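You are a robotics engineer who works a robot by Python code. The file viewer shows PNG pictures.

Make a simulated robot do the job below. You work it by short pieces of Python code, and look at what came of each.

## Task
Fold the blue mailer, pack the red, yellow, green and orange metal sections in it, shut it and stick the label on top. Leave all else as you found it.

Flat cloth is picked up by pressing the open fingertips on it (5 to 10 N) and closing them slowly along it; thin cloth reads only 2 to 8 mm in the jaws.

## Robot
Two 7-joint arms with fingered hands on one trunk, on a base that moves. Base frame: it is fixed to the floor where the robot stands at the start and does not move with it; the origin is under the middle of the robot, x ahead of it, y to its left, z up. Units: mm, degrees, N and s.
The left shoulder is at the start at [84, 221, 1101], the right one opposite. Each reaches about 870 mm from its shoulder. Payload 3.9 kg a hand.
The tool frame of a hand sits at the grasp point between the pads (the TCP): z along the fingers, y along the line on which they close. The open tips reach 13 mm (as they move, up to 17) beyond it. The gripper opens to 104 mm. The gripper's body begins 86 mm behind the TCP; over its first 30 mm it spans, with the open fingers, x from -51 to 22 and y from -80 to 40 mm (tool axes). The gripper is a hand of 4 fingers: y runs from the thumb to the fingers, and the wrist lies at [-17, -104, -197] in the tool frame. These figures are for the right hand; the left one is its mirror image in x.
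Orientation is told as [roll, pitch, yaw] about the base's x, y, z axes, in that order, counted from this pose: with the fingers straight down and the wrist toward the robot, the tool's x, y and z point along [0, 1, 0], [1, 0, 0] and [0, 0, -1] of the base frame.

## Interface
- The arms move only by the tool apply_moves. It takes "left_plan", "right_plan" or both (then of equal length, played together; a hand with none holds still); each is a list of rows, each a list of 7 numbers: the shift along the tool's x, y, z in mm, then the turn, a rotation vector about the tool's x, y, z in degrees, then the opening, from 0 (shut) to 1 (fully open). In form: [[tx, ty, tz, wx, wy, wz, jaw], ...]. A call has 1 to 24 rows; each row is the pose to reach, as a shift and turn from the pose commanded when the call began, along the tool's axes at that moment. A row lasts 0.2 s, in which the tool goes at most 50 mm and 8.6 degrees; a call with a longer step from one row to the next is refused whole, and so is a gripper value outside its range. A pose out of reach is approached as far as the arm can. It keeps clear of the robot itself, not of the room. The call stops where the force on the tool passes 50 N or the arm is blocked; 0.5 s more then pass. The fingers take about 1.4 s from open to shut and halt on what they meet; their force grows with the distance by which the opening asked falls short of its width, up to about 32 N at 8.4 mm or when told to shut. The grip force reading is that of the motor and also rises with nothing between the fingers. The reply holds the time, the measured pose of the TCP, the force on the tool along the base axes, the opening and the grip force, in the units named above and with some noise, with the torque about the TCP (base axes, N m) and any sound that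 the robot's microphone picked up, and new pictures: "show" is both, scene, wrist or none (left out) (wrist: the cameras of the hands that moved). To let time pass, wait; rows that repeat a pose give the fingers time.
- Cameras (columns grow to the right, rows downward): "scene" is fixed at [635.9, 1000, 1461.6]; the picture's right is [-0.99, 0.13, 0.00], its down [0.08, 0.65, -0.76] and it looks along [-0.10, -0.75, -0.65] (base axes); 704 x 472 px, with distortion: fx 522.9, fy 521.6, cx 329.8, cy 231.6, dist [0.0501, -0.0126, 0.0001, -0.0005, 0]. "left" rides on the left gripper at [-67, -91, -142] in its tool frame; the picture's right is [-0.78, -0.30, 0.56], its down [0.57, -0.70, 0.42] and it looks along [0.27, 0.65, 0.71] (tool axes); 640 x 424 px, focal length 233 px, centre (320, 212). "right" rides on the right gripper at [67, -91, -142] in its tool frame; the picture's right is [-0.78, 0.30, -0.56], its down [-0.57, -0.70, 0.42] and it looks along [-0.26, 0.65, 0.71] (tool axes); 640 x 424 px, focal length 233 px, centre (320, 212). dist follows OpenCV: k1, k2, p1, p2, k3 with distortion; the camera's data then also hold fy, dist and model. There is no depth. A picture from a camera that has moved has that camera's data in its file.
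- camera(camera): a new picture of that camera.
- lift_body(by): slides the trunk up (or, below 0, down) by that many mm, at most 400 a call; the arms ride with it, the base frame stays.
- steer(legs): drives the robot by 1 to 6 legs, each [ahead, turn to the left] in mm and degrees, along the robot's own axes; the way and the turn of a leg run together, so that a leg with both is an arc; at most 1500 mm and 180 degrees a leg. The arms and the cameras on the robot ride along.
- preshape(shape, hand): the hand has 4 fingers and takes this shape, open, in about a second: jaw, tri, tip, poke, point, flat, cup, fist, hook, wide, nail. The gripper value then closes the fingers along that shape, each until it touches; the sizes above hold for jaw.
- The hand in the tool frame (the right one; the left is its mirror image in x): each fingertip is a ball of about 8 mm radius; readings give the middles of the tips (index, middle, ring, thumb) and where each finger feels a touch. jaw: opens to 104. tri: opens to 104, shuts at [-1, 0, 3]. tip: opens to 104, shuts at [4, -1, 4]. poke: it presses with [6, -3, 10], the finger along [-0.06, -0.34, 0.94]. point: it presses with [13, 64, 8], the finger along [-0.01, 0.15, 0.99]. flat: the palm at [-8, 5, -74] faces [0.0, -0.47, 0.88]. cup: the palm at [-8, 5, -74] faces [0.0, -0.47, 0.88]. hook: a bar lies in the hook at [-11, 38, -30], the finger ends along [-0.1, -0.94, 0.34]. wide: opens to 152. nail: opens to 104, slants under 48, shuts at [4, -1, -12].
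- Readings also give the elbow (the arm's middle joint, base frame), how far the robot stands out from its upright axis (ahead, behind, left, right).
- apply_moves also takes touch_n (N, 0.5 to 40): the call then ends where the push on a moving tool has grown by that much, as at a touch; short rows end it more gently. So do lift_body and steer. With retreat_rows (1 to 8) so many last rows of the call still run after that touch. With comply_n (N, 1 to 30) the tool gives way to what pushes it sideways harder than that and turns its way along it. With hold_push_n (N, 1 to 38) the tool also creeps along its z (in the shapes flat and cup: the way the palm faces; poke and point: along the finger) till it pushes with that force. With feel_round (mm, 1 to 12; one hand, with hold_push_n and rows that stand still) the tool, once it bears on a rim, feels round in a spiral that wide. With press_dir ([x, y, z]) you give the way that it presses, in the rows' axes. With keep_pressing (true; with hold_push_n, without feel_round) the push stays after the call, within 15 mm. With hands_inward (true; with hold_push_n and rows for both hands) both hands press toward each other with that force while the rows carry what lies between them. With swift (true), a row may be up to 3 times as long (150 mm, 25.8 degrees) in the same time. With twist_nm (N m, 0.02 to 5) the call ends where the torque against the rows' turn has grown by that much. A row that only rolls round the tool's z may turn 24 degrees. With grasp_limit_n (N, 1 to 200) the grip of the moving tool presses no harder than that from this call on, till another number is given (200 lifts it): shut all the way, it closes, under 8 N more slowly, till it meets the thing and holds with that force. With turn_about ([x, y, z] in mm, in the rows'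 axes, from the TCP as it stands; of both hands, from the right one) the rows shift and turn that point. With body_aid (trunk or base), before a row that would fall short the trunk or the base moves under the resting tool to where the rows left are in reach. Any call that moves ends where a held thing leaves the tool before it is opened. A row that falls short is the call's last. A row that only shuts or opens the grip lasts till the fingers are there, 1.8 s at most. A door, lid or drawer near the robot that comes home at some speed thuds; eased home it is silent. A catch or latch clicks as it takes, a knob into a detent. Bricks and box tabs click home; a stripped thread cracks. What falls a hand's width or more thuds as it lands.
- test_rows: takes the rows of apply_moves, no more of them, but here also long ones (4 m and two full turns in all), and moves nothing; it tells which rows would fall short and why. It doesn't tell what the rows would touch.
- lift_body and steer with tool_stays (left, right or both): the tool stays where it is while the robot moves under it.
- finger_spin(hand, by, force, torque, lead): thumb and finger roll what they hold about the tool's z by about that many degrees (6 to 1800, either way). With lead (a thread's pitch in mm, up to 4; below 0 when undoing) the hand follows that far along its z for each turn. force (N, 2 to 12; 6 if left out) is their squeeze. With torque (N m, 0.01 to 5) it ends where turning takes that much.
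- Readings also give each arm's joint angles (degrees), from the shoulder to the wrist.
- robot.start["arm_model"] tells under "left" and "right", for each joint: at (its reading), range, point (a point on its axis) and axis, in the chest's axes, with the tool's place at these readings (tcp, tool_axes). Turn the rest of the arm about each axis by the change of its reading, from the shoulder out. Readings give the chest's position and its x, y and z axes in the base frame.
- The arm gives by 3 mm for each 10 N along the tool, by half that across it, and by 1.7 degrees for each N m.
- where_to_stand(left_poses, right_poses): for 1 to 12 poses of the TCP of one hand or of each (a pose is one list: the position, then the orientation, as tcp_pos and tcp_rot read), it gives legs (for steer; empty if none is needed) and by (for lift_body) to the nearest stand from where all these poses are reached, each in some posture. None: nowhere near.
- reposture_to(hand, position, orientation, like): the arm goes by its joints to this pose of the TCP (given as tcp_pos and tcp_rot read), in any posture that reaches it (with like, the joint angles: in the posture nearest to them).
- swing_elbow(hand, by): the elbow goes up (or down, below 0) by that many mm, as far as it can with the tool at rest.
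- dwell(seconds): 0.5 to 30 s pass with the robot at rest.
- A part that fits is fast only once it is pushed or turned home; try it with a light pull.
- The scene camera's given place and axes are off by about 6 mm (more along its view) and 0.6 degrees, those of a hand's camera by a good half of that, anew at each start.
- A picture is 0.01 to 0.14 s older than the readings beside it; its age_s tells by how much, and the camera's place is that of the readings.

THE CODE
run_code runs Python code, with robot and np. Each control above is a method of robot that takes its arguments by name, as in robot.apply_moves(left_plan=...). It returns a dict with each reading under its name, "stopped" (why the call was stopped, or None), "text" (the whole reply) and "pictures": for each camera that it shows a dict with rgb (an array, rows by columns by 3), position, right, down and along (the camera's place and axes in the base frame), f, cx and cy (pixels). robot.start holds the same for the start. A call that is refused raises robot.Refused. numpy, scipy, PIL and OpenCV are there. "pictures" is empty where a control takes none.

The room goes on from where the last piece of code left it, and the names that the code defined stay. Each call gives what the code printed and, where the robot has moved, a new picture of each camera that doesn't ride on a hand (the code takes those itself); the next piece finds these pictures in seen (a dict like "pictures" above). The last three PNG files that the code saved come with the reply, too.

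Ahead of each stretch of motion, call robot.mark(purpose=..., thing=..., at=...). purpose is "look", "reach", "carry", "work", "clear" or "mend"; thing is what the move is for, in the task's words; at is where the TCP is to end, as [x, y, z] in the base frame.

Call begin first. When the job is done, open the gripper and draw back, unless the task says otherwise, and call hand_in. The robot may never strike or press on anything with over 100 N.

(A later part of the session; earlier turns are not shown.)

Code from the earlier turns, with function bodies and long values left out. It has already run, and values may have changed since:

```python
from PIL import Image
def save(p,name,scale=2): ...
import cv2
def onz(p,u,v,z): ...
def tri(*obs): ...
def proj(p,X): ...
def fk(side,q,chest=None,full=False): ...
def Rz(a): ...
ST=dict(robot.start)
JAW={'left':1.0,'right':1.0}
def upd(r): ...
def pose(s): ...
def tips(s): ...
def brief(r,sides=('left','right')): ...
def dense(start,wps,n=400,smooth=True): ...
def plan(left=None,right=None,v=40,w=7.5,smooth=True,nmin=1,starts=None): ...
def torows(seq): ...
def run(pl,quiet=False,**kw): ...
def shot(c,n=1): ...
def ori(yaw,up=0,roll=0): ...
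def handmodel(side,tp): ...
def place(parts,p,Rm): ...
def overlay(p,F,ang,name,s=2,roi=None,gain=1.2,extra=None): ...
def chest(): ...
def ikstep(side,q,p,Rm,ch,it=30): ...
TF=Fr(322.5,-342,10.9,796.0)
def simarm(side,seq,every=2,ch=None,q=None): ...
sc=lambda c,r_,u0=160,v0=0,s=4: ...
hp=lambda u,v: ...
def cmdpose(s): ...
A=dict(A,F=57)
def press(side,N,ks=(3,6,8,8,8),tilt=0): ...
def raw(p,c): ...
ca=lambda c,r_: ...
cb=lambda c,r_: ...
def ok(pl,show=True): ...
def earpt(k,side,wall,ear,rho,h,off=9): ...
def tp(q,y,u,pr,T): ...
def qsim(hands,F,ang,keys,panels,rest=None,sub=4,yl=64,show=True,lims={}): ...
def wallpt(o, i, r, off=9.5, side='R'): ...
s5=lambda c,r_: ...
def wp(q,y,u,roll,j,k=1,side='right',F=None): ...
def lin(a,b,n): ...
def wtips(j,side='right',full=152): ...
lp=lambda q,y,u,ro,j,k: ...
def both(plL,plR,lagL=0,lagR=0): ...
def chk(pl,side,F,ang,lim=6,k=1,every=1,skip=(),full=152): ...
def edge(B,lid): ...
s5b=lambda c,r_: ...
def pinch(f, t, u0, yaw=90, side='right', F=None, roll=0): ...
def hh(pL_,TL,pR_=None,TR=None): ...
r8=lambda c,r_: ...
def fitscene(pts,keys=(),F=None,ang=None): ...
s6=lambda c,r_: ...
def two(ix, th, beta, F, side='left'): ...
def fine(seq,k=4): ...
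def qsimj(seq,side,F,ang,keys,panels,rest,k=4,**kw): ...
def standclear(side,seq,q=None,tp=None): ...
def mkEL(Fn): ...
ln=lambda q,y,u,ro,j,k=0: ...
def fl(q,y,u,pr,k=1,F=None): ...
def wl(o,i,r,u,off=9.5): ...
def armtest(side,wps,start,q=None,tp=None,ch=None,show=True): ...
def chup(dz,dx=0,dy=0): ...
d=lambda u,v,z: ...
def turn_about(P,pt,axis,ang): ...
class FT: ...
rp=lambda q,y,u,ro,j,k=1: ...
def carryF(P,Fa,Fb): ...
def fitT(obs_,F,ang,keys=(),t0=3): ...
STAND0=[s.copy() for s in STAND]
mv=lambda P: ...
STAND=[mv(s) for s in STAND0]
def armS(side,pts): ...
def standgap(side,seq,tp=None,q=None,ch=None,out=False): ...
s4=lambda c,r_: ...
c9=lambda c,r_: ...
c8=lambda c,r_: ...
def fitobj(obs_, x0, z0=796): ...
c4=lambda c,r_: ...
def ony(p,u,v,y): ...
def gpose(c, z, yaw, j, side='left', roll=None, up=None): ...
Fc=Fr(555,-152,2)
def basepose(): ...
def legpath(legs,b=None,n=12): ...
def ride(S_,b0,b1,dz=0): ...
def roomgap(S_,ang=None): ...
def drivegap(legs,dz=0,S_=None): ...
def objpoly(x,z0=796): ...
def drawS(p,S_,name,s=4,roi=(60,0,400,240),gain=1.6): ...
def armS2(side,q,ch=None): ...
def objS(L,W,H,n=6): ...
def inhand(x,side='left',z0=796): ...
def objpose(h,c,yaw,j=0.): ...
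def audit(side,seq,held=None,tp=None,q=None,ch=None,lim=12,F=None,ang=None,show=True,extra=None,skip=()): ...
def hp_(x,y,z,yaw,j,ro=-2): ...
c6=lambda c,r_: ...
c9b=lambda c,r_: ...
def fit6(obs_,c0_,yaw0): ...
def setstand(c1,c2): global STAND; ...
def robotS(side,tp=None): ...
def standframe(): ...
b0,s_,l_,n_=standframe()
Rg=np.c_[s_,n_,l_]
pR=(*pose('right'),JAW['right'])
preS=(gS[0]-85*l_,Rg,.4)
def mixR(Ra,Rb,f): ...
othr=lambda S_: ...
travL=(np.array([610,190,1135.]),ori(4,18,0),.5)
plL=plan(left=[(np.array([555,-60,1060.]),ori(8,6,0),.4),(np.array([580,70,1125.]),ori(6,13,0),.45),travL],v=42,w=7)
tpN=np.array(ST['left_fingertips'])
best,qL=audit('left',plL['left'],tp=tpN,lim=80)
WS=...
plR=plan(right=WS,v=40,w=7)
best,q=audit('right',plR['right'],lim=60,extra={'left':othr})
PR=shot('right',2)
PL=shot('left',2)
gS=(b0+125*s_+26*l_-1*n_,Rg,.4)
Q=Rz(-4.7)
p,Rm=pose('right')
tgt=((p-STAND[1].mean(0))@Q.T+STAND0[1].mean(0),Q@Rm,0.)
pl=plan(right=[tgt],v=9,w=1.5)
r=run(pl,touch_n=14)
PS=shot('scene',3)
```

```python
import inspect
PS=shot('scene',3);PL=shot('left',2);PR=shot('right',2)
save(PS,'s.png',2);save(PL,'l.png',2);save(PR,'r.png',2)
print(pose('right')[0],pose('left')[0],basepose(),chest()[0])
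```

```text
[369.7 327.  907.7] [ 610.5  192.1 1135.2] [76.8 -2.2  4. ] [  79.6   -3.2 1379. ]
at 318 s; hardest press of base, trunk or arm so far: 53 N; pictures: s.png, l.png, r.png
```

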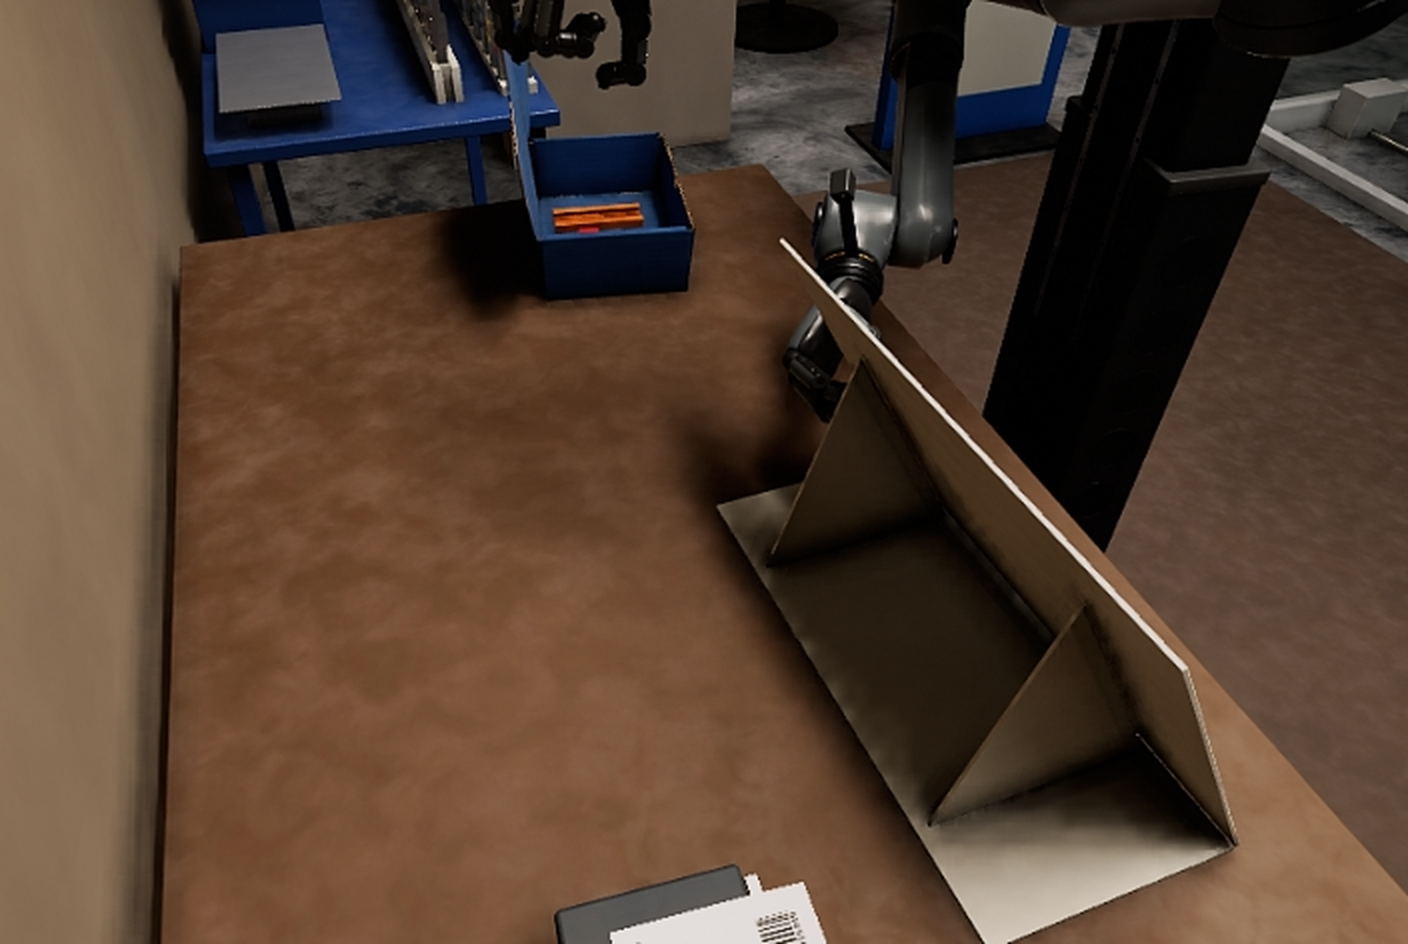

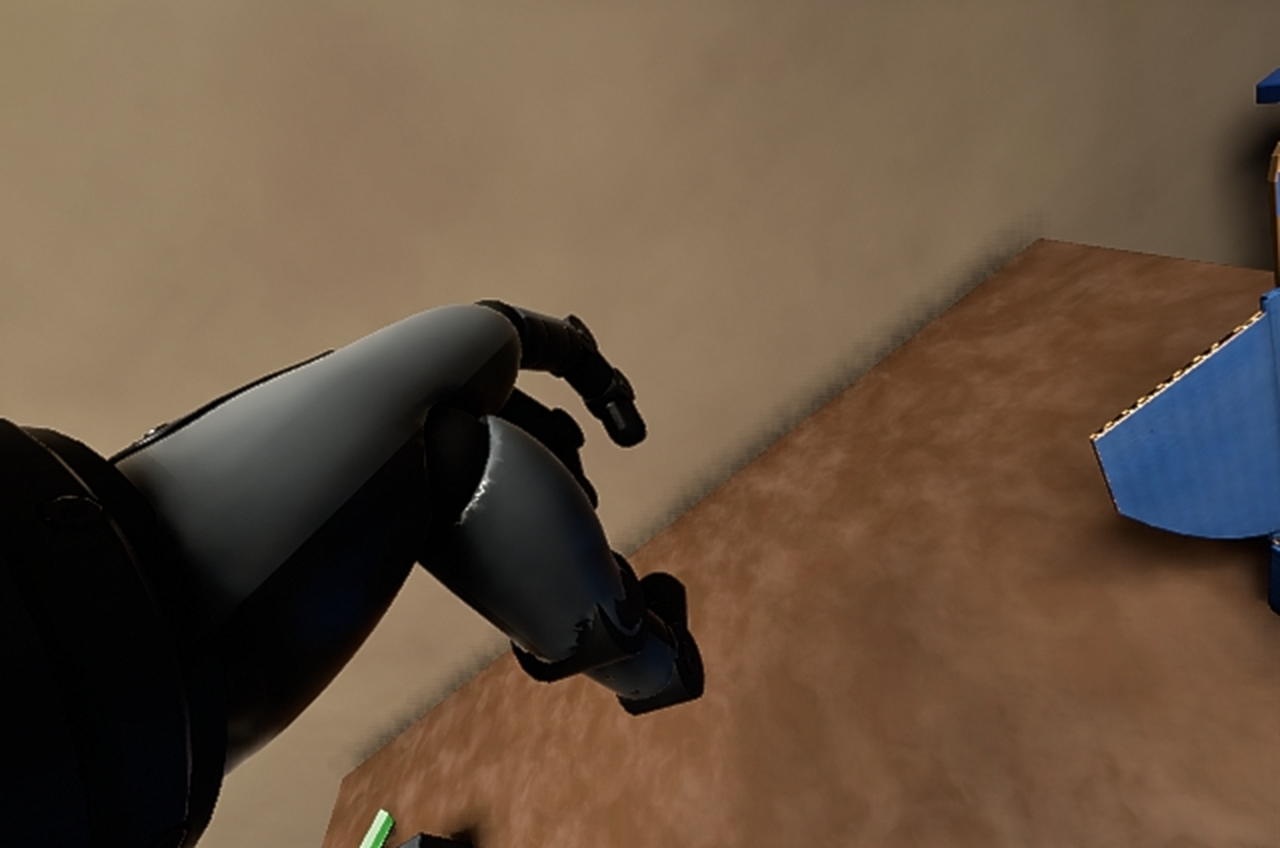

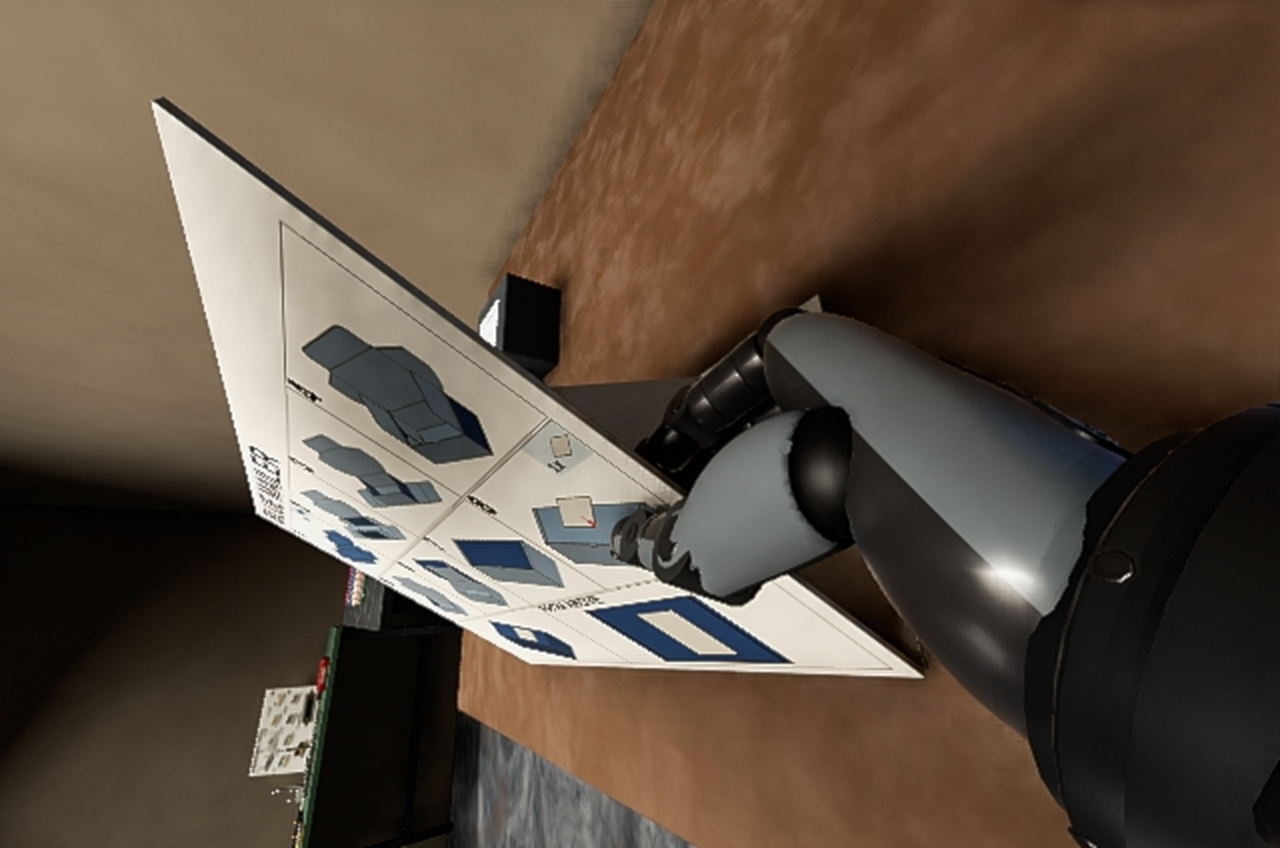

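```python
setstand(onz(PS,359,253,798),onz(PS,618,422,798))
print([s.round().tolist() for s in STAND])
PR=shot('right',6)
src=np.float32([[255,512],[153,100],[922,677],[530,663]])/2
dst=np.float32([[0,0],[1260,0],[1260,900],[0,900]])
H=cv2.getPerspectiveTransform(src,dst)
im=cv2.warpPerspective(PR['rgb'],H,(1260,900),flags=cv2.INTER_CUBIC)
Image.fromarray(im).save('sheet.png')
b0,s_,l_,n_=standframe();print(b0,s_,l_,n_)
print(tips('right').round(),ST['right_joint angles'],ST['left_joint angles'])
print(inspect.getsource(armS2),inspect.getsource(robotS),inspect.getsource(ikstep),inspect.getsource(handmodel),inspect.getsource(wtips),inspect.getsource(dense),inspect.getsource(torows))
```

```text
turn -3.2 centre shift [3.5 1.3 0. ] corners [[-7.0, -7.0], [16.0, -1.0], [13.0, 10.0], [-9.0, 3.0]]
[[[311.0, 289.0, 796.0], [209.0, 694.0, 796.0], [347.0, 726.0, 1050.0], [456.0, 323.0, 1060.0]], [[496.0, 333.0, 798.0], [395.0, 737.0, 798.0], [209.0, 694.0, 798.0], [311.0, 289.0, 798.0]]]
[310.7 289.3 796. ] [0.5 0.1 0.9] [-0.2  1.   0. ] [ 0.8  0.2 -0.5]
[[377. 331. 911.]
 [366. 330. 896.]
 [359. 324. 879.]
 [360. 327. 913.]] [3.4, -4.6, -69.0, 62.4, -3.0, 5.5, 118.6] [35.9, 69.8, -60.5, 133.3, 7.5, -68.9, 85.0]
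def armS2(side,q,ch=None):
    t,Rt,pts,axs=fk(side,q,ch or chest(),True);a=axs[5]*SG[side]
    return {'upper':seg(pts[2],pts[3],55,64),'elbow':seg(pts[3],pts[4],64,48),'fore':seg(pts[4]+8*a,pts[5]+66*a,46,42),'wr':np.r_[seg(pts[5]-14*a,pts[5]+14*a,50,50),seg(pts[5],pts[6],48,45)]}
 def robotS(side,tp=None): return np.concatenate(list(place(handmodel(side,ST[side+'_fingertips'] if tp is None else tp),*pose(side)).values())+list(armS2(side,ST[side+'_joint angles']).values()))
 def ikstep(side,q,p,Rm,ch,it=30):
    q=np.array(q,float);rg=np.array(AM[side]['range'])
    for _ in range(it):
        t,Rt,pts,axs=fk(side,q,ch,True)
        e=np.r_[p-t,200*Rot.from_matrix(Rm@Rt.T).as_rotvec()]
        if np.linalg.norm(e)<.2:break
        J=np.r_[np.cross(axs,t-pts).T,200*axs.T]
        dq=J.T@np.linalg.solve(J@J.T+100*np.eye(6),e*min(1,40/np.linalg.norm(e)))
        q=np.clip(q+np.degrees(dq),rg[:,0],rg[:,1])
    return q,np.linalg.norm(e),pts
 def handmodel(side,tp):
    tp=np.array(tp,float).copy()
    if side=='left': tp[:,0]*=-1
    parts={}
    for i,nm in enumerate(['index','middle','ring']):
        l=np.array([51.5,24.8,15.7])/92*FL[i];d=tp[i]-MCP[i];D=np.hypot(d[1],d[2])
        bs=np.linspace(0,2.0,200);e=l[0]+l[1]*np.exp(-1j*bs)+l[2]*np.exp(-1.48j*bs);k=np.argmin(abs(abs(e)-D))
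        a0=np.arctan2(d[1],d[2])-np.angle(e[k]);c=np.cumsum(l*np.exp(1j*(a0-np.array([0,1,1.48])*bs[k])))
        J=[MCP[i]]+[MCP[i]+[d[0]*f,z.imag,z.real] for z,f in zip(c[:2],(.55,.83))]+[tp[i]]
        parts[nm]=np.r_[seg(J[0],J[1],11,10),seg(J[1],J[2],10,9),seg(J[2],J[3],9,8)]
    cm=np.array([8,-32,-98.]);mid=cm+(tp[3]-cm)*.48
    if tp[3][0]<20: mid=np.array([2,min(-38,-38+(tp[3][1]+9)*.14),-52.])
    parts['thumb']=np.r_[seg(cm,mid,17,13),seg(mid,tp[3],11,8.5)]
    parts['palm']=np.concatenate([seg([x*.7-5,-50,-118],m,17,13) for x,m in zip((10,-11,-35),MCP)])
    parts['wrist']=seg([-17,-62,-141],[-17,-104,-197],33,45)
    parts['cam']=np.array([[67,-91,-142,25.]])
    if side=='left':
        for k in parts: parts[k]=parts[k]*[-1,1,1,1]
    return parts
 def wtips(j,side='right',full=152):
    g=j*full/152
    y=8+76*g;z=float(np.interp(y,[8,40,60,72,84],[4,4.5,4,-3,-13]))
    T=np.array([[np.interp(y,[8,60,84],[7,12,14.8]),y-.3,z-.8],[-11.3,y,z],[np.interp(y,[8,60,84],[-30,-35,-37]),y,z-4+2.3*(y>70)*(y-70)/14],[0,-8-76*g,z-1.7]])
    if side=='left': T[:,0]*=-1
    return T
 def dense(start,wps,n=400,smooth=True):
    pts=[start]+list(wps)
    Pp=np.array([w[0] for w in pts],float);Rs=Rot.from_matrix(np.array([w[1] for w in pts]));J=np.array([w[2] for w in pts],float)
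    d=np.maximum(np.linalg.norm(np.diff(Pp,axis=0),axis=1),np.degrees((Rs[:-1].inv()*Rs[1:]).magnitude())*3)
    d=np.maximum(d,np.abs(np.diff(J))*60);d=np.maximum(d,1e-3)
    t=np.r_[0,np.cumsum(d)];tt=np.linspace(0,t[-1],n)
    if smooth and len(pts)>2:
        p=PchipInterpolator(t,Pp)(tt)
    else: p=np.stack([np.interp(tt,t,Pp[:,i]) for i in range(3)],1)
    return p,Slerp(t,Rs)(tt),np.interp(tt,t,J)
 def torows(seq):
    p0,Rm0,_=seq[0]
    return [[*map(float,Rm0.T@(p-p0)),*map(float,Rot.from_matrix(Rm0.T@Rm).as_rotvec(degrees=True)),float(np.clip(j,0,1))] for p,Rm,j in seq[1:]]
at 318 s; hardest press of base, trunk or arm so far: 53 N; pictures: sheet.png
```

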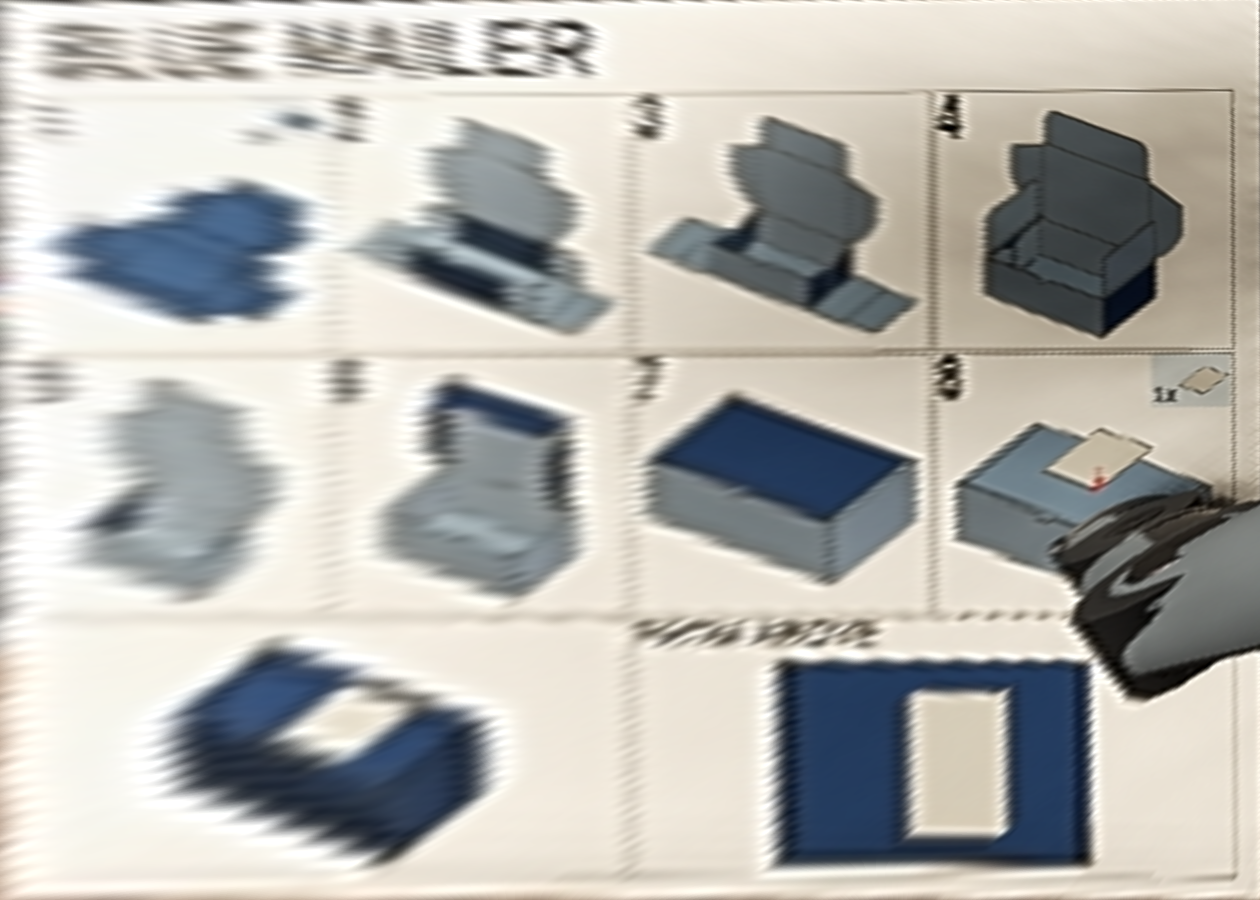

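```python
def grid(p,name,z=0,xs=range(-1500,801,250),ys=range(-1500,2501,250),s=2,gain=1.0):
    im=np.clip(p['rgb'].astype(float)*gain,0,255).astype(np.uint8);im=cv2.resize(im,None,fx=s,fy=s,interpolation=cv2.INTER_CUBIC)
    for x in xs:
        for y in ys:
            uv=proj(p,[x,y,z])[0]
            c=(np.array([x,y,z])-p['position'])@np.array(p['along'])/np.linalg.norm(np.array([x,y,z])-p['position'])
            if c>.45 and 0<uv[0]<p['rgb'].shape[1] and 0<uv[1]<p['rgb'].shape[0]:
                q=tuple(((uv+.5)*s).astype(int));cv2.circle(im,q,2,(255,255,0),-1);cv2.putText(im,f'{x},{y}',(q[0]+3,q[1]),0,0.35,(255,255,0),1)
    Image.fromarray(im).save(name)
grid(PS,'s.png',xs=range(-1500,1,250),ys=range(-1500,501,250))
for u,v in[(460,630),(458,712),(690,846)]:
    w=onz(PR,u/2,v/2,796);print(w.round(),TF.l(w[None]).round())
for u,v in[(343,779),(385,815),(365,847)]:
    w=onz(PL,u/2,v/2,796 if u==343 else 810);print(w.round(),TF.l(w[None]).round())
for u,v in[(560,290),(558,368)]:
    w=onz(PR,u/2,v/2,796);print('disp',w.round(),TF.l(w[None]).round())
print(TF.l(np.array([[76.8,-2.2,0]])),fk('right',ST['right_joint angles'],chest(),True)[2].round())
```

```text
[181. 978. 796.] [[ 111. 1323.    0.]]
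[ 78. 935. 796.] [[   1. 1300.    0.]]
[177. 418. 796.] [[  1. 774.   0.]]
[ 815. 1108.  796.] [[ 758. 1330.    0.]]
[722. 906. 810.] [[ 629. 1150.   14.]]
[693. 933. 810.] [[ 605. 1182.   14.]]
disp [654. 702. 796.] [[523. 963.   0.]]
disp [543. 685. 796.] [[411. 967.   0.]]
[[-177.   380.1 -796. ]] [[ 161. -151. 1375.]
 [ 167. -220. 1375.]
 [ 171. -213. 1289.]
 [ 189. -167. 1090.]
 [ 215.  -81. 1021.]
 [ 334.  109.  938.]
 [ 349.  160.  923.]]
at 318 s; hardest press of base, trunk or arm so far: 53 N; pictures: s.png
```

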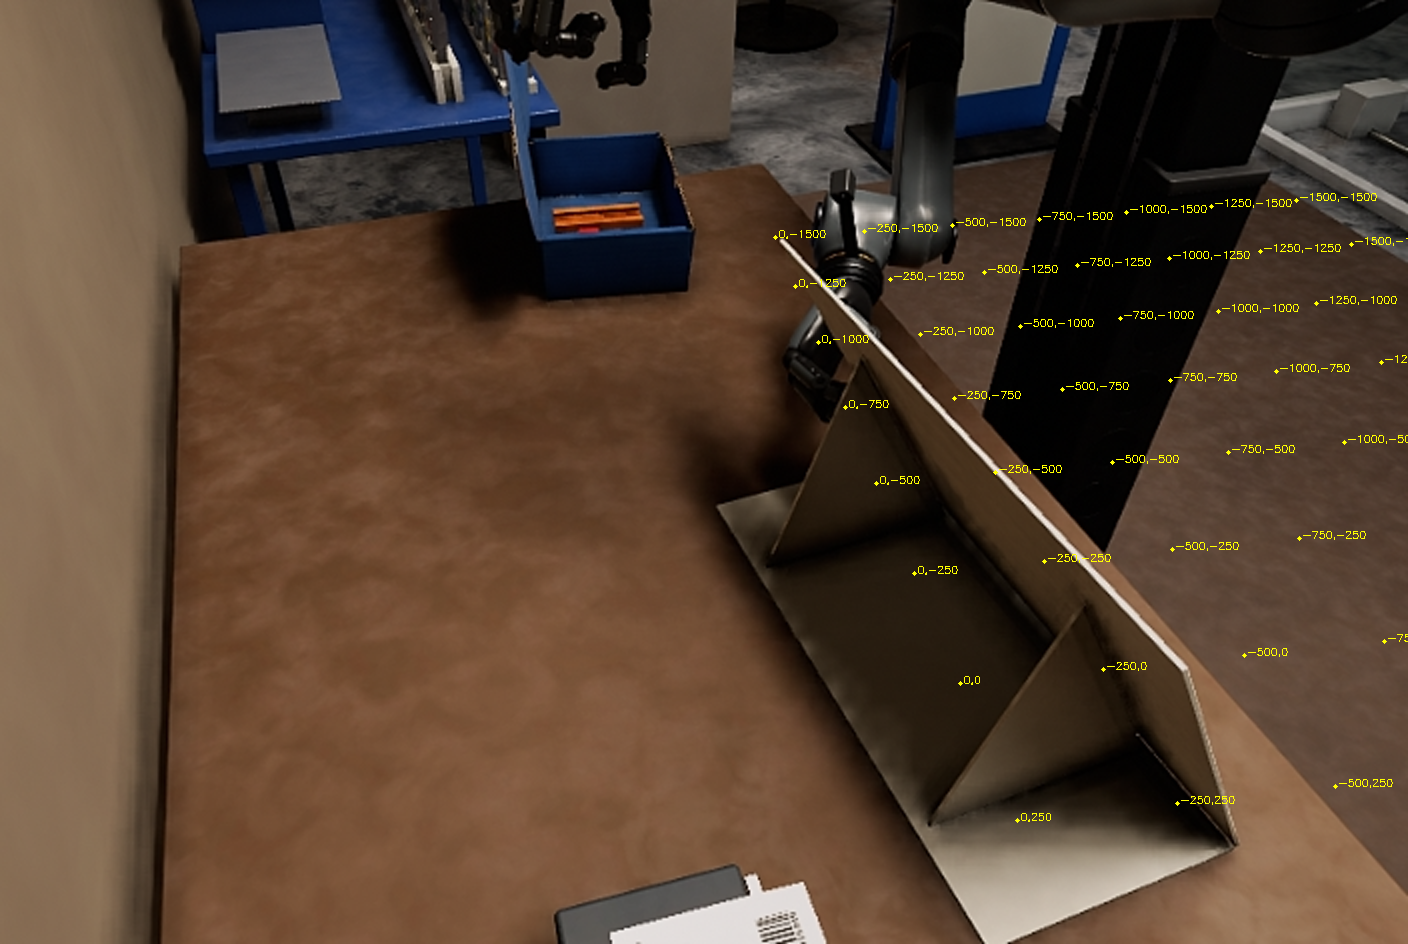

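```python
p0,R0,_=cmdpose('right');print(p0,ST['right_ft_force'])
s0=(p0,R0,0.4)
W1=(p0-l_*85+[0,0,6],R0,0.4)
Rt=ori(4,17.6)
W2=(np.array([400,130,990.]),mixR(R0,Rt,.18),0.45)
W3=(np.array([470,-40,1100.]),mixR(R0,Rt,.6),0.5)
W4=(np.array([540,-160,1150.]),Rt,0.55)
pl=plan(right=[W1,W2,W3,W4],starts={'right':s0},v=42)
print(len(pl['right']),ok(pl))
print(standgap('right',pl['right']))
b,q=audit('right',pl['right'],lim=60)
simarm('right',pl['right'],every=3)
# distance to the left arm
SLft=robotS('left');q=ST['right_joint angles'];mn=[]
for p,Rm,j in pl['right']:
    q,e,pts=ikstep('right',q,p,Rm,chest());S_=np.concatenate(list(place(handmodel('right',wtips(j)),p,Rm).values())+list(armS2('right',q).values()))
    mn.append(int((np.linalg.norm(S_[:,None,:3]-SLft[None,:,:3],axis=2)-S_[:,None,3]-SLft[None,:,3]).min()))
print(mn)
```

```text
[369.1 327.7 906.7] [2.0, -1.0, 3.9]
right hand would fall short: row 12, 13, 14, 15, 16, 17, 18 (row 12: joint 3, 4, 7 at its end (1 is at the shoulder); short by 17.0 mm and 4.0 degrees; the last pose is in reach with the trunk moved by -50.0 mm; with body_aid the robot looks for a place from which the rows are in reach)
19 False
[25, 25, 32, 60, 91, 121, 153, 188, 222, 255, 289, 323, 356, 382, 407, 431, 441, 444, 446]
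{'stand': (15, 'thumb', 0), 'table': (47, 'ring', 1)} e 116 q [ 25.  96. -58. 144.   1. -64.  98.] elb [ 243. -501. 1396.]
0 [369. 328. 907.] q [  3.  -4. -69.  63.  -3.   5. 119.] e 0 elb [ 189. -169. 1090.] wr [334. 110. 942.]
3 [390. 242. 913.] q [  5.  13. -71.  80.  -2.   4. 125.] e 0 elb [ 203. -255. 1089.] wr [355.  25. 950.]
6 [399. 140. 983.] q [  6.  39. -71. 114.  -8. -17. 129.] e 0 elb [ 218. -375. 1134.] wr [ 354.  -64. 1063.]
9 [ 427.   46. 1048.] q [ 15.  62. -72. 137.  -5. -38. 125.] e 0 elb [ 258. -452. 1223.] wr [ 360. -123. 1177.]
11 [ 457.  -15. 1086.] q [ 23.  76. -70. 144.   1. -46. 121.] e 33 elb [ 271. -482. 1297.] wr [ 383. -160. 1225.]
12 [ 472.  -44. 1102.] q [ 26.  84. -69. 144.   4. -48. 118.] e 70 elb [ 267. -492. 1335.] wr [ 401. -185. 1240.]
[162, 162, 164, 170, 159, 146, 141, 135, 133, 134, 139, 147, 156, 161, 166, 170, 175, 180, 182]
at 318 s; hardest press of base, trunk or arm so far: 53 N; pictures: scene
```

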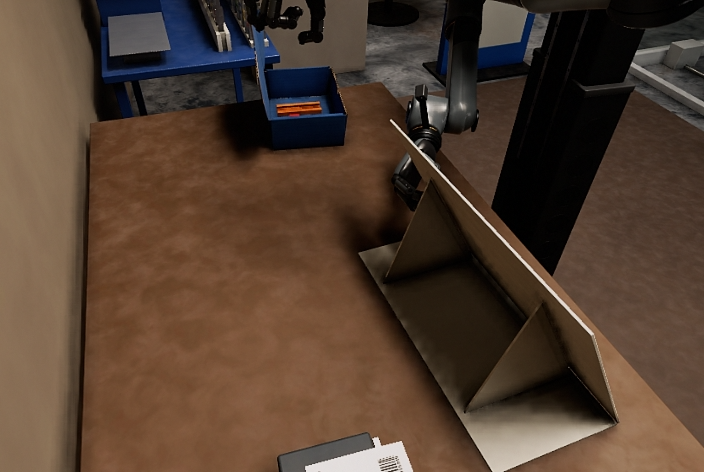

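```python
def armgap(side,seq,tp=None,ch=None,q=None,other=None):
    o='left' if side=='right' else 'right';SO=robotS(o) if other is None else other;q=ST[side+'_joint angles'] if q is None else q;mn=[]
    for p,Rm,j in seq:
        q,e,pts=ikstep(side,q,p,Rm,ch or chest());S_=np.concatenate(list(place(handmodel(side,wtips(j,side) if tp is None else tp),p,Rm).values())+list(armS2(side,q,ch).values()))
        mn.append(int((np.linalg.norm(S_[:,None,:3]-SO[None,:,:3],axis=2)-S_[:,None,3]-SO[None,:,3]).min()))
    return mn
Rt=ori(8,22)
W2=(np.array([440,150,975.]),mixR(R0,Rt,.2),0.45)
W3=(np.array([540,30,1070.]),mixR(R0,Rt,.6),0.5)
W4=(np.array([605,-70,1160.]),Rt,0.5)
pl=plan(right=[W1,W2,W3,W4],starts={'right':s0},v=42)
print(len(pl['right']),ok(pl))
print(standgap('right',pl['right']))
b,q=audit('right',pl['right'],lim=90)
simarm('right',pl['right'],every=3);print(armgap('right',pl['right']))
```

```text
19 True
[25, 26, 33, 59, 92, 123, 155, 179, 202, 225, 248, 272, 295, 316, 338, 358, 365, 370, 373]
{'F': (87, 'wr', 3), 'lid': (56, 'ring', 13), 'T': (23, 'ring', 15), 'dL': (60, 'ring', 12), 'oL': (86, 'wr', 3), 'stand': (15, 'thumb', 0), 'table': (47, 'ring', 1)} e 0 q [ 53.  72. -78. 139.   4. -73.  96.] elb [ 356. -446. 1343.]
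0 [369. 328. 907.] q [  3.  -4. -69.  63.  -3.   5. 119.] e 0 elb [ 189. -169. 1090.] wr [334. 110. 942.]
3 [390. 245. 913.] q [  5.  13. -71.  79.  -2.   4. 125.] e 0 elb [ 204. -253. 1088.] wr [355.  27. 948.]
6 [439. 152. 974.] q [ 12.  36. -72. 108.  -6. -18. 129.] e 0 elb [ 251. -358. 1133.] wr [ 390.  -49. 1060.]
9 [ 493.   85. 1025.] q [ 26.  51. -74. 123.  -1. -37. 125.] e 0 elb [ 310. -408. 1203.] wr [ 419.  -82. 1153.]
12 [ 546.   22. 1077.] q [ 39.  62. -76. 132.   5. -52. 115.] e 0 elb [ 343. -432. 1272.] wr [ 439. -100. 1230.]
15 [ 582.  -32. 1124.] q [ 48.  68. -77. 137.   6. -65. 104.] e 0 elb [ 355. -441. 1317.] wr [ 439. -105. 1280.]
18 [ 605.  -70. 1160.] q [ 53.  72. -78. 139.   4. -73.  96.] e 0 elb [ 356. -446. 1343.] wr [ 438. -110. 1303.]
[162, 162, 164, 170, 156, 139, 121, 104, 90, 80, 73, 71, 71, 72, 75, 79, 84, 89, 91]
at 318 s; hardest press of base, trunk or arm so far: 53 N; pictures: scene
```

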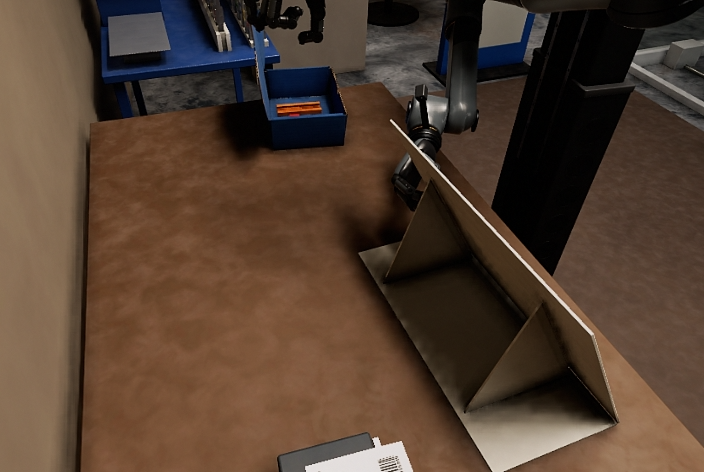

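```python
W3=(np.array([535,50,1085.]),mixR(R0,Rt,.6),0.5)
W4=(np.array([605,-60,1160.]),Rt,0.5)
pl=plan(right=[W1,W2,W3,W4],starts={'right':s0},v=42)
b,q=audit('right',pl['right'],lim=60);g=armgap('right',pl['right']);print(min(g))
assert ok(pl) and b['T'][0]>25 and min(g)>40
robot.mark(purpose='clear',thing='instruction stand',at=[605,-60,1160])
r=upd(robot.apply_moves(right_plan=[[0,0,0,0,0,0,0.4]]));JAW['right']=0.4;brief(r,['right'])
assert not r['stopped'] and r['right_grip_width']>45
PRa=shot('right',3)
pl=plan(right=[W1,W2,W3,W4],v=42)
r=run(pl)
PS=shot('scene',3);PL=shot('left',2);PR=shot('right',2)
save(PL,'l.png',2);save(PR,'r.png',2)
```

```text
{'T': (34, 'ring', 15), 'stand': (15, 'thumb', 0), 'table': (47, 'ring', 1)} e 0 q [ 54.  70. -79. 139.   4. -74.  96.] elb [ 365. -439. 1339.]
53
t 320.1 stopped: None
  right [371.0, 327.2, 911.3] [90.5, 29.1, 17.8] F [0.3, -0.9, 0.3] M [0.0, 0.03, -0.02] w 59.3 gf 0.1 elb [186.2, -169.3, 1093.8] q [3.4, -4.3, -69.1, 63.2, -3.1, 5.0, 118.8]
  * left_mean force : [-0.09, -0.05, -0.24]
  * right_mean force : [-0.1, 0.07, -0.39]
  * right joints allow a turn about the tool's z of : [110.0, 0.0]
  * hardest press of base, trunk or arm so far : 53 N
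  * stops so far : 1
t 324.2 stopped: None
  right [602.3, -58.5, 1156.1] [-0.4, -21.6, 8.2] F [0.0, 0.6, -0.1] M [-0.02, 0.0, 0.04] w 74.9 gf 0.0 elb [356.9, -437.7, 1312.6] q [47.8, 66.6, -73.5, 137.7, 2.3, -75.5, 91.6]
  * right joints allow a turn about the tool's z of : [70.0, -70.0]
  * hardest press of base, trunk or arm so far : 53 N
  * stops so far : 1
at 324 s; hardest press of base, trunk or arm so far: 53 N; pictures: scene, l.png, r.png
```

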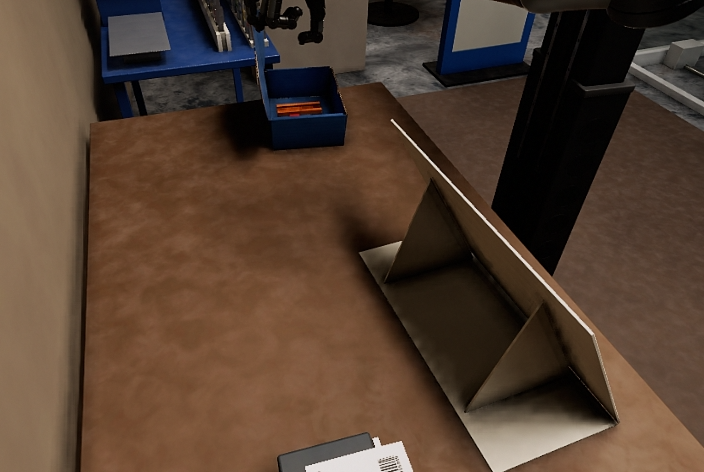

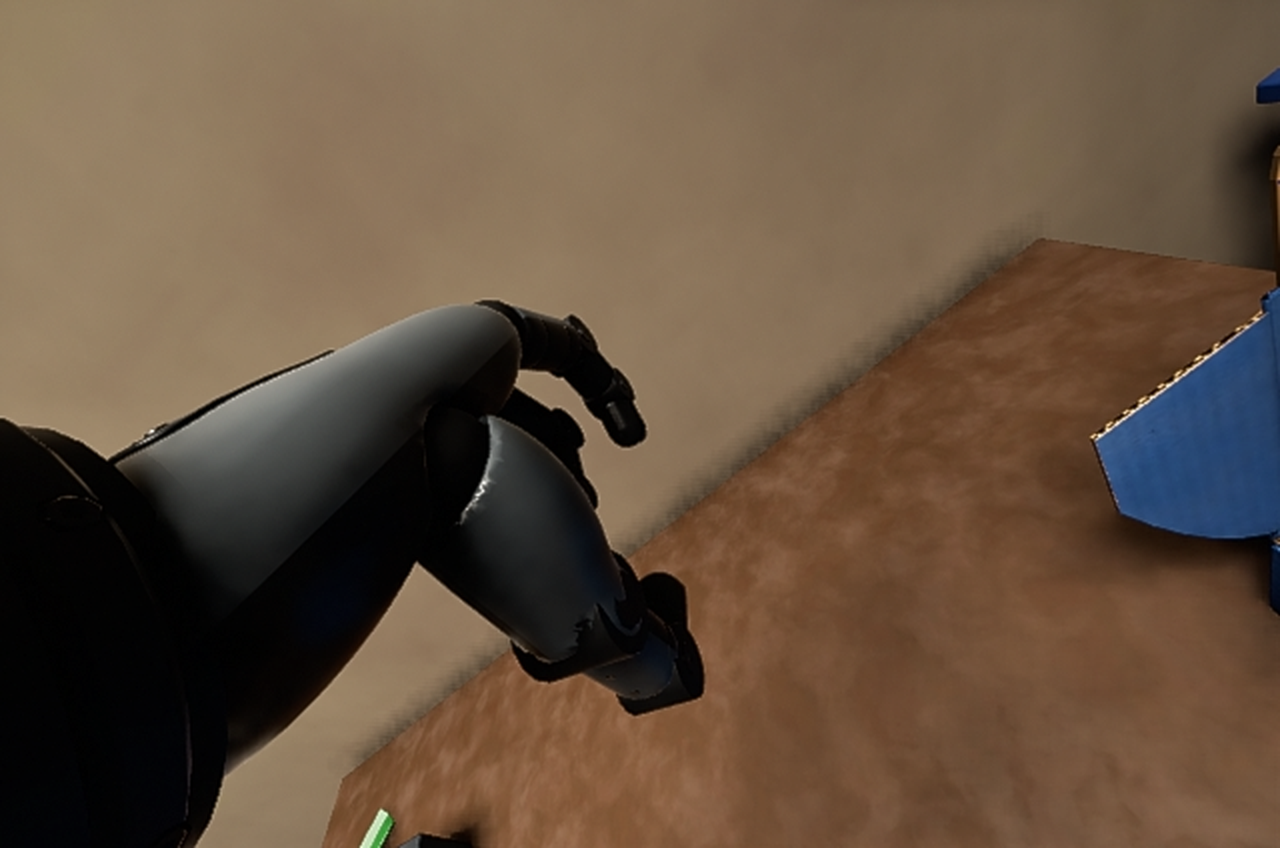

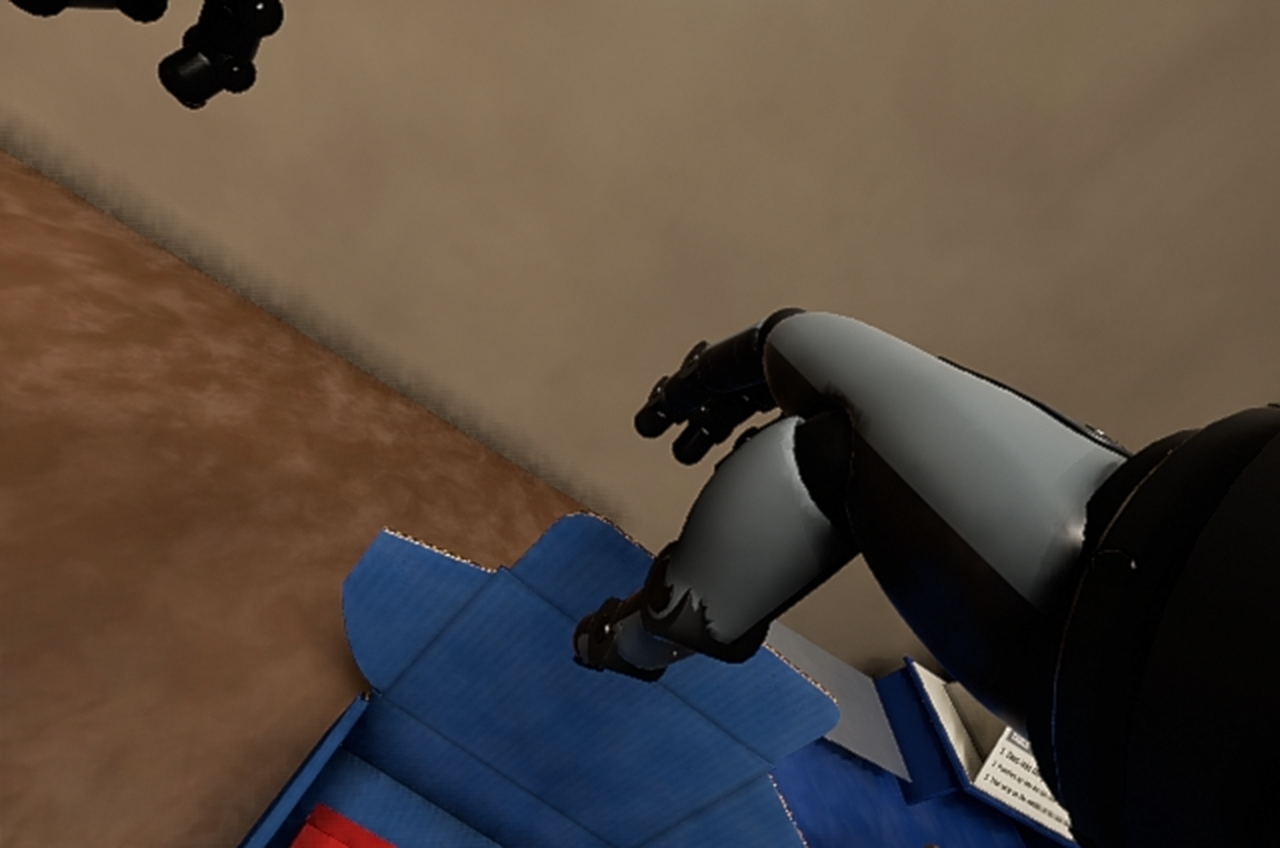

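```python
legs=[[-140,60]]
g,bb=drivegap(legs);print(g,bb)
def basegap(legs,pts,b=None):
    out=[]
    for x,y,h in legpath(legs,b):
        L=(np.array(pts,float)-[x,y])@Rz(h)[:2,:2];out.append(np.linalg.norm(np.maximum(np.abs(L)-238,0),axis=1))
    return np.array(out).min(0).round()
LEGS=[[351,-288],TF.w(np.array([[38,1272,0]]))[0,:2]]
print(basegap(legs,LEGS))
assert min(g.values())>30 and basegap(legs,LEGS).min()>50
robot.mark(purpose='reach',thing='green and yellow metal sections',at=[690,930,1130])
r=upd(robot.steer(legs=legs));brief(r);print(basepose())
PL=shot('left',4);PR=shot('right',4);save(PL,'l.png',2);save(PR,'r.png',2)
```

```text
{'stand': 68, 'box': 54, 'cart': 401, 'table': 329, 'wall': 333} [-34.1 -77.   64. ]
[ 68. 609.]
t 327.6 stopped: None
  left [75.3, 476.7, 1134.9] [0.2, -17.9, 63.0] F [0.8, 0.1, 0.2] M [0.0, 0.03, 0.01] w 51.7 gf 0.1 elb [-358.4, 322.1, 1296.7] q [35.7, 69.6, -60.6, 133.2, 6.8, -69.0, 85.0]
  right [285.3, 341.1, 1156.5] [-0.3, -21.5, 67.0] F [0.7, -1.2, -0.2] M [0.03, -0.01, 0.02] w 74.9 gf 0.0 elb [483.8, -62.9, 1312.3] q [47.7, 66.6, -73.4, 137.8, 2.4, -75.5, 91.6]
  * hardest press of base, trunk or arm so far : 53 N
  * stops so far : 1
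[-34.8 -78.8  63. ]
at 328 s; hardest press of base, trunk or arm so far: 53 N; pictures: scene, l.png, r.png
```

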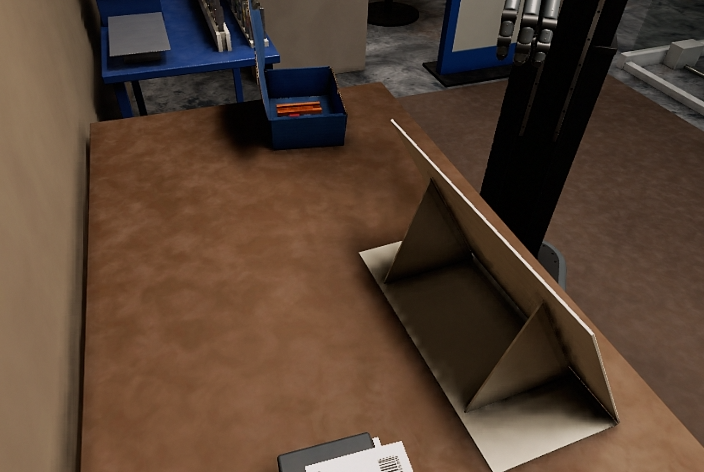

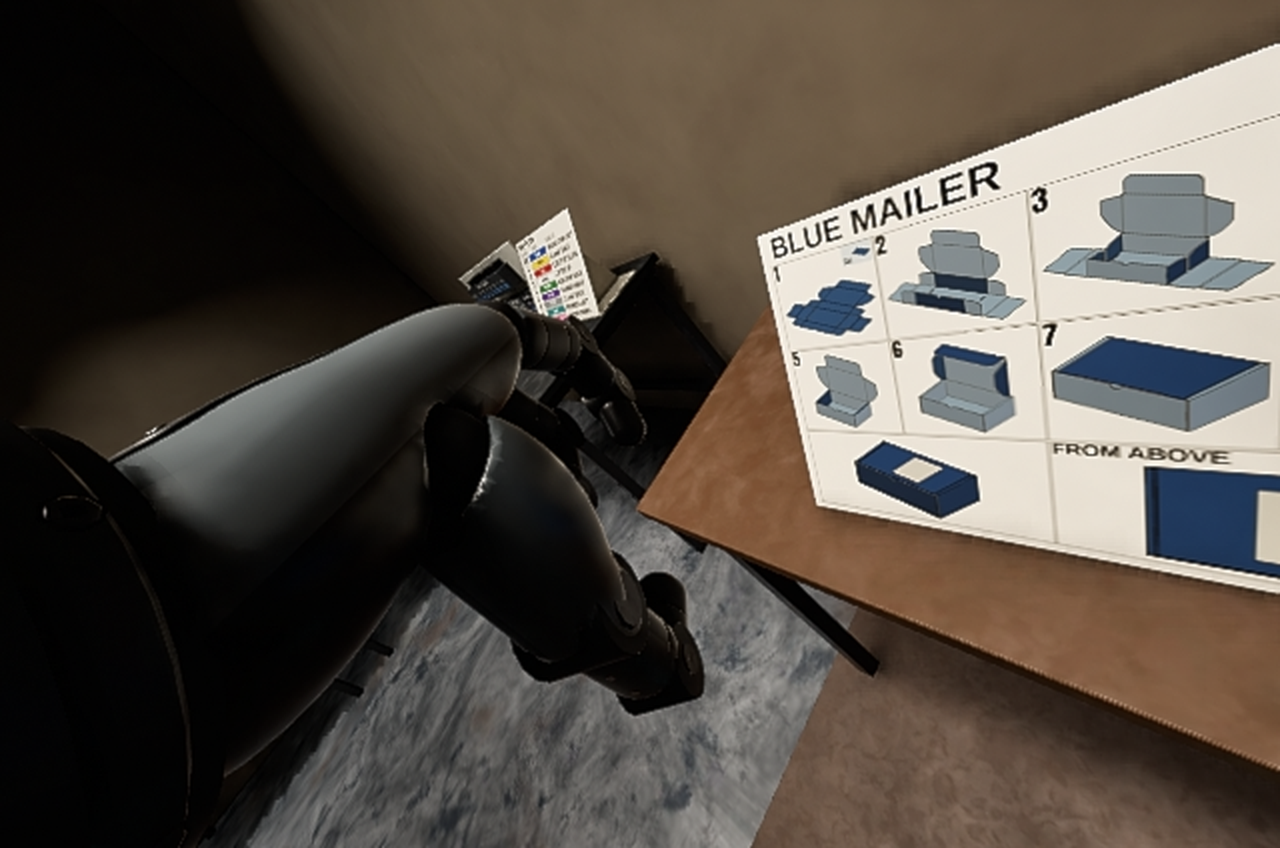

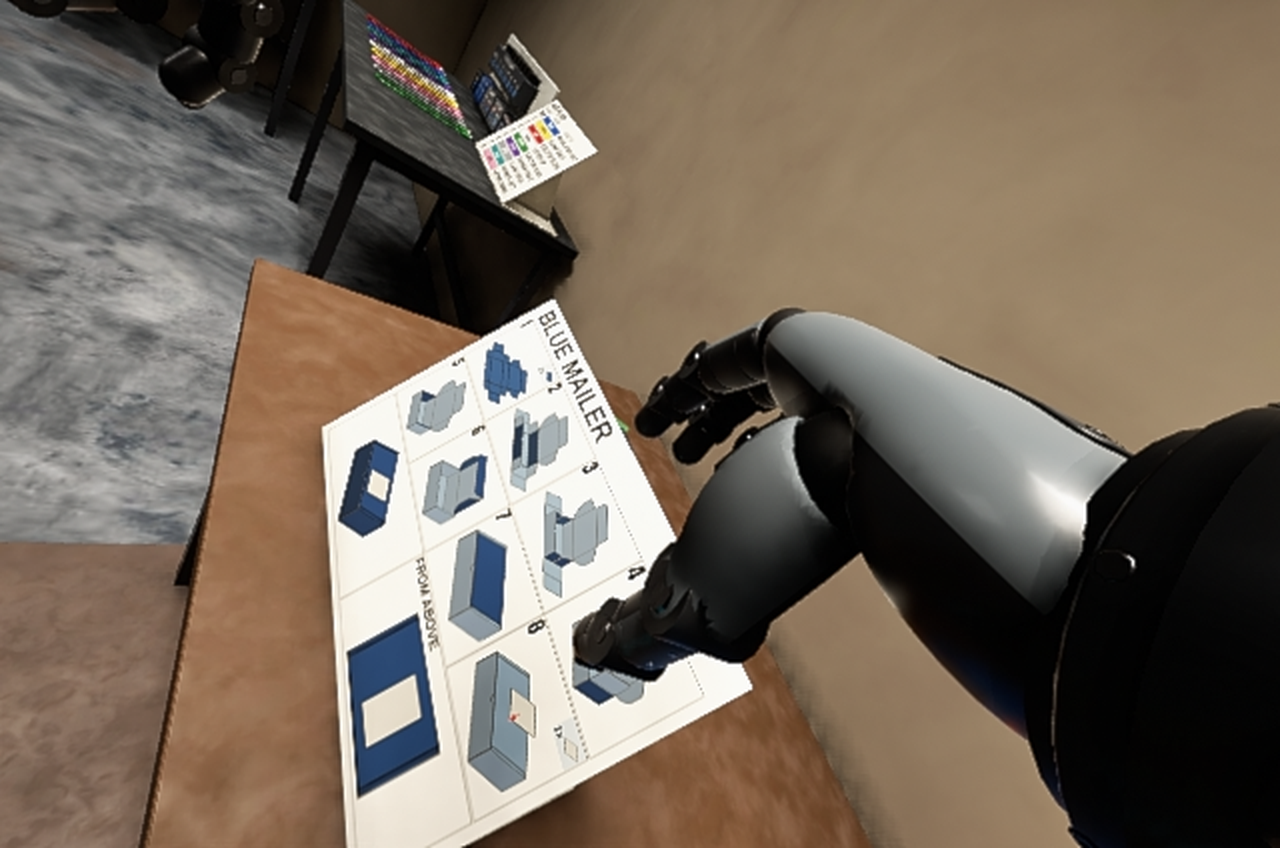

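```python
def tf(w): return TF.l(np.atleast_2d(w))[0].round()
print('corner',tri((PL,638/2,509/2),(PR,256/2,259/2)),tf(onz(PL,638/2,509/2,796)),tf(onz(PR,256/2,259/2,796)))
print('leg foot',tf(onz(PL,873/2,674/2,0)),tf(onz(PR,178/2,584/2,0)))
x,e=tri((PL,657/2,254/2),(PR,577/2,252/2));print('black back corner',x.round(),e,tf(x))
print('black front corner',tf(onz(PR,346/2,120/2,x[2])),'leg',tf(onz(PL,700/2,550/2,0)),tf(onz(PR,295/2,202/2,0)),tf(onz(PR,268/2,135/2,0)))
print('green',tf(onz(PR,624/2,429/2,810)))
src=np.float32([[554,299],[752,687],[352,935],[322,427]])/2
# sheet by its plane
c0=tri((PL,757/2,236/2),(PR,554/2,299/2))[0];c3=tri((PL,818/2,504/2),(PR,322/2,427/2))[0];print(c0.round(),c3.round(),STAND[0].round())
ex=STAND[0][0]-STAND[0][1];ex/=np.linalg.norm(ex);ey=c3-c0;ey-=ex*(ey@ex);ey/=np.linalg.norm(ey)
U,V=np.meshgrid(np.arange(0,430,1/3),np.arange(0,305,1/3));X=c0+U[...,None]*ex+V[...,None]*ey
uv=proj(PR,X.reshape(-1,3)).reshape(*U.shape,2).astype(np.float32)
Image.fromarray(cv2.remap(PR['rgb'],uv[...,0],uv[...,1],cv2.INTER_CUBIC)).save('sheet.png')
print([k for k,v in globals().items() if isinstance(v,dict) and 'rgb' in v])
```

```text
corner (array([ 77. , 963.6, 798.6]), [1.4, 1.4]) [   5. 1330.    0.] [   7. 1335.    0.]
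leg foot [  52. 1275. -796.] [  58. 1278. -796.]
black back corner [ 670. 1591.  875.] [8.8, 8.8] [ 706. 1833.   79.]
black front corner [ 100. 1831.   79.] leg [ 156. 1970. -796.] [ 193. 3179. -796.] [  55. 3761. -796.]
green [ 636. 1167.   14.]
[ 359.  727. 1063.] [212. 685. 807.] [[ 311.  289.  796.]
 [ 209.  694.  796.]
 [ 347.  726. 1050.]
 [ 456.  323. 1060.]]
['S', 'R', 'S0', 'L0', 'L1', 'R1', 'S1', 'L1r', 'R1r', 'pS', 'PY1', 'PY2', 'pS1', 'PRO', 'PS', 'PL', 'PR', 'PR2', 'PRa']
at 328 s; hardest press of base, trunk or arm so far: 53 N; pictures: sheet.png
```

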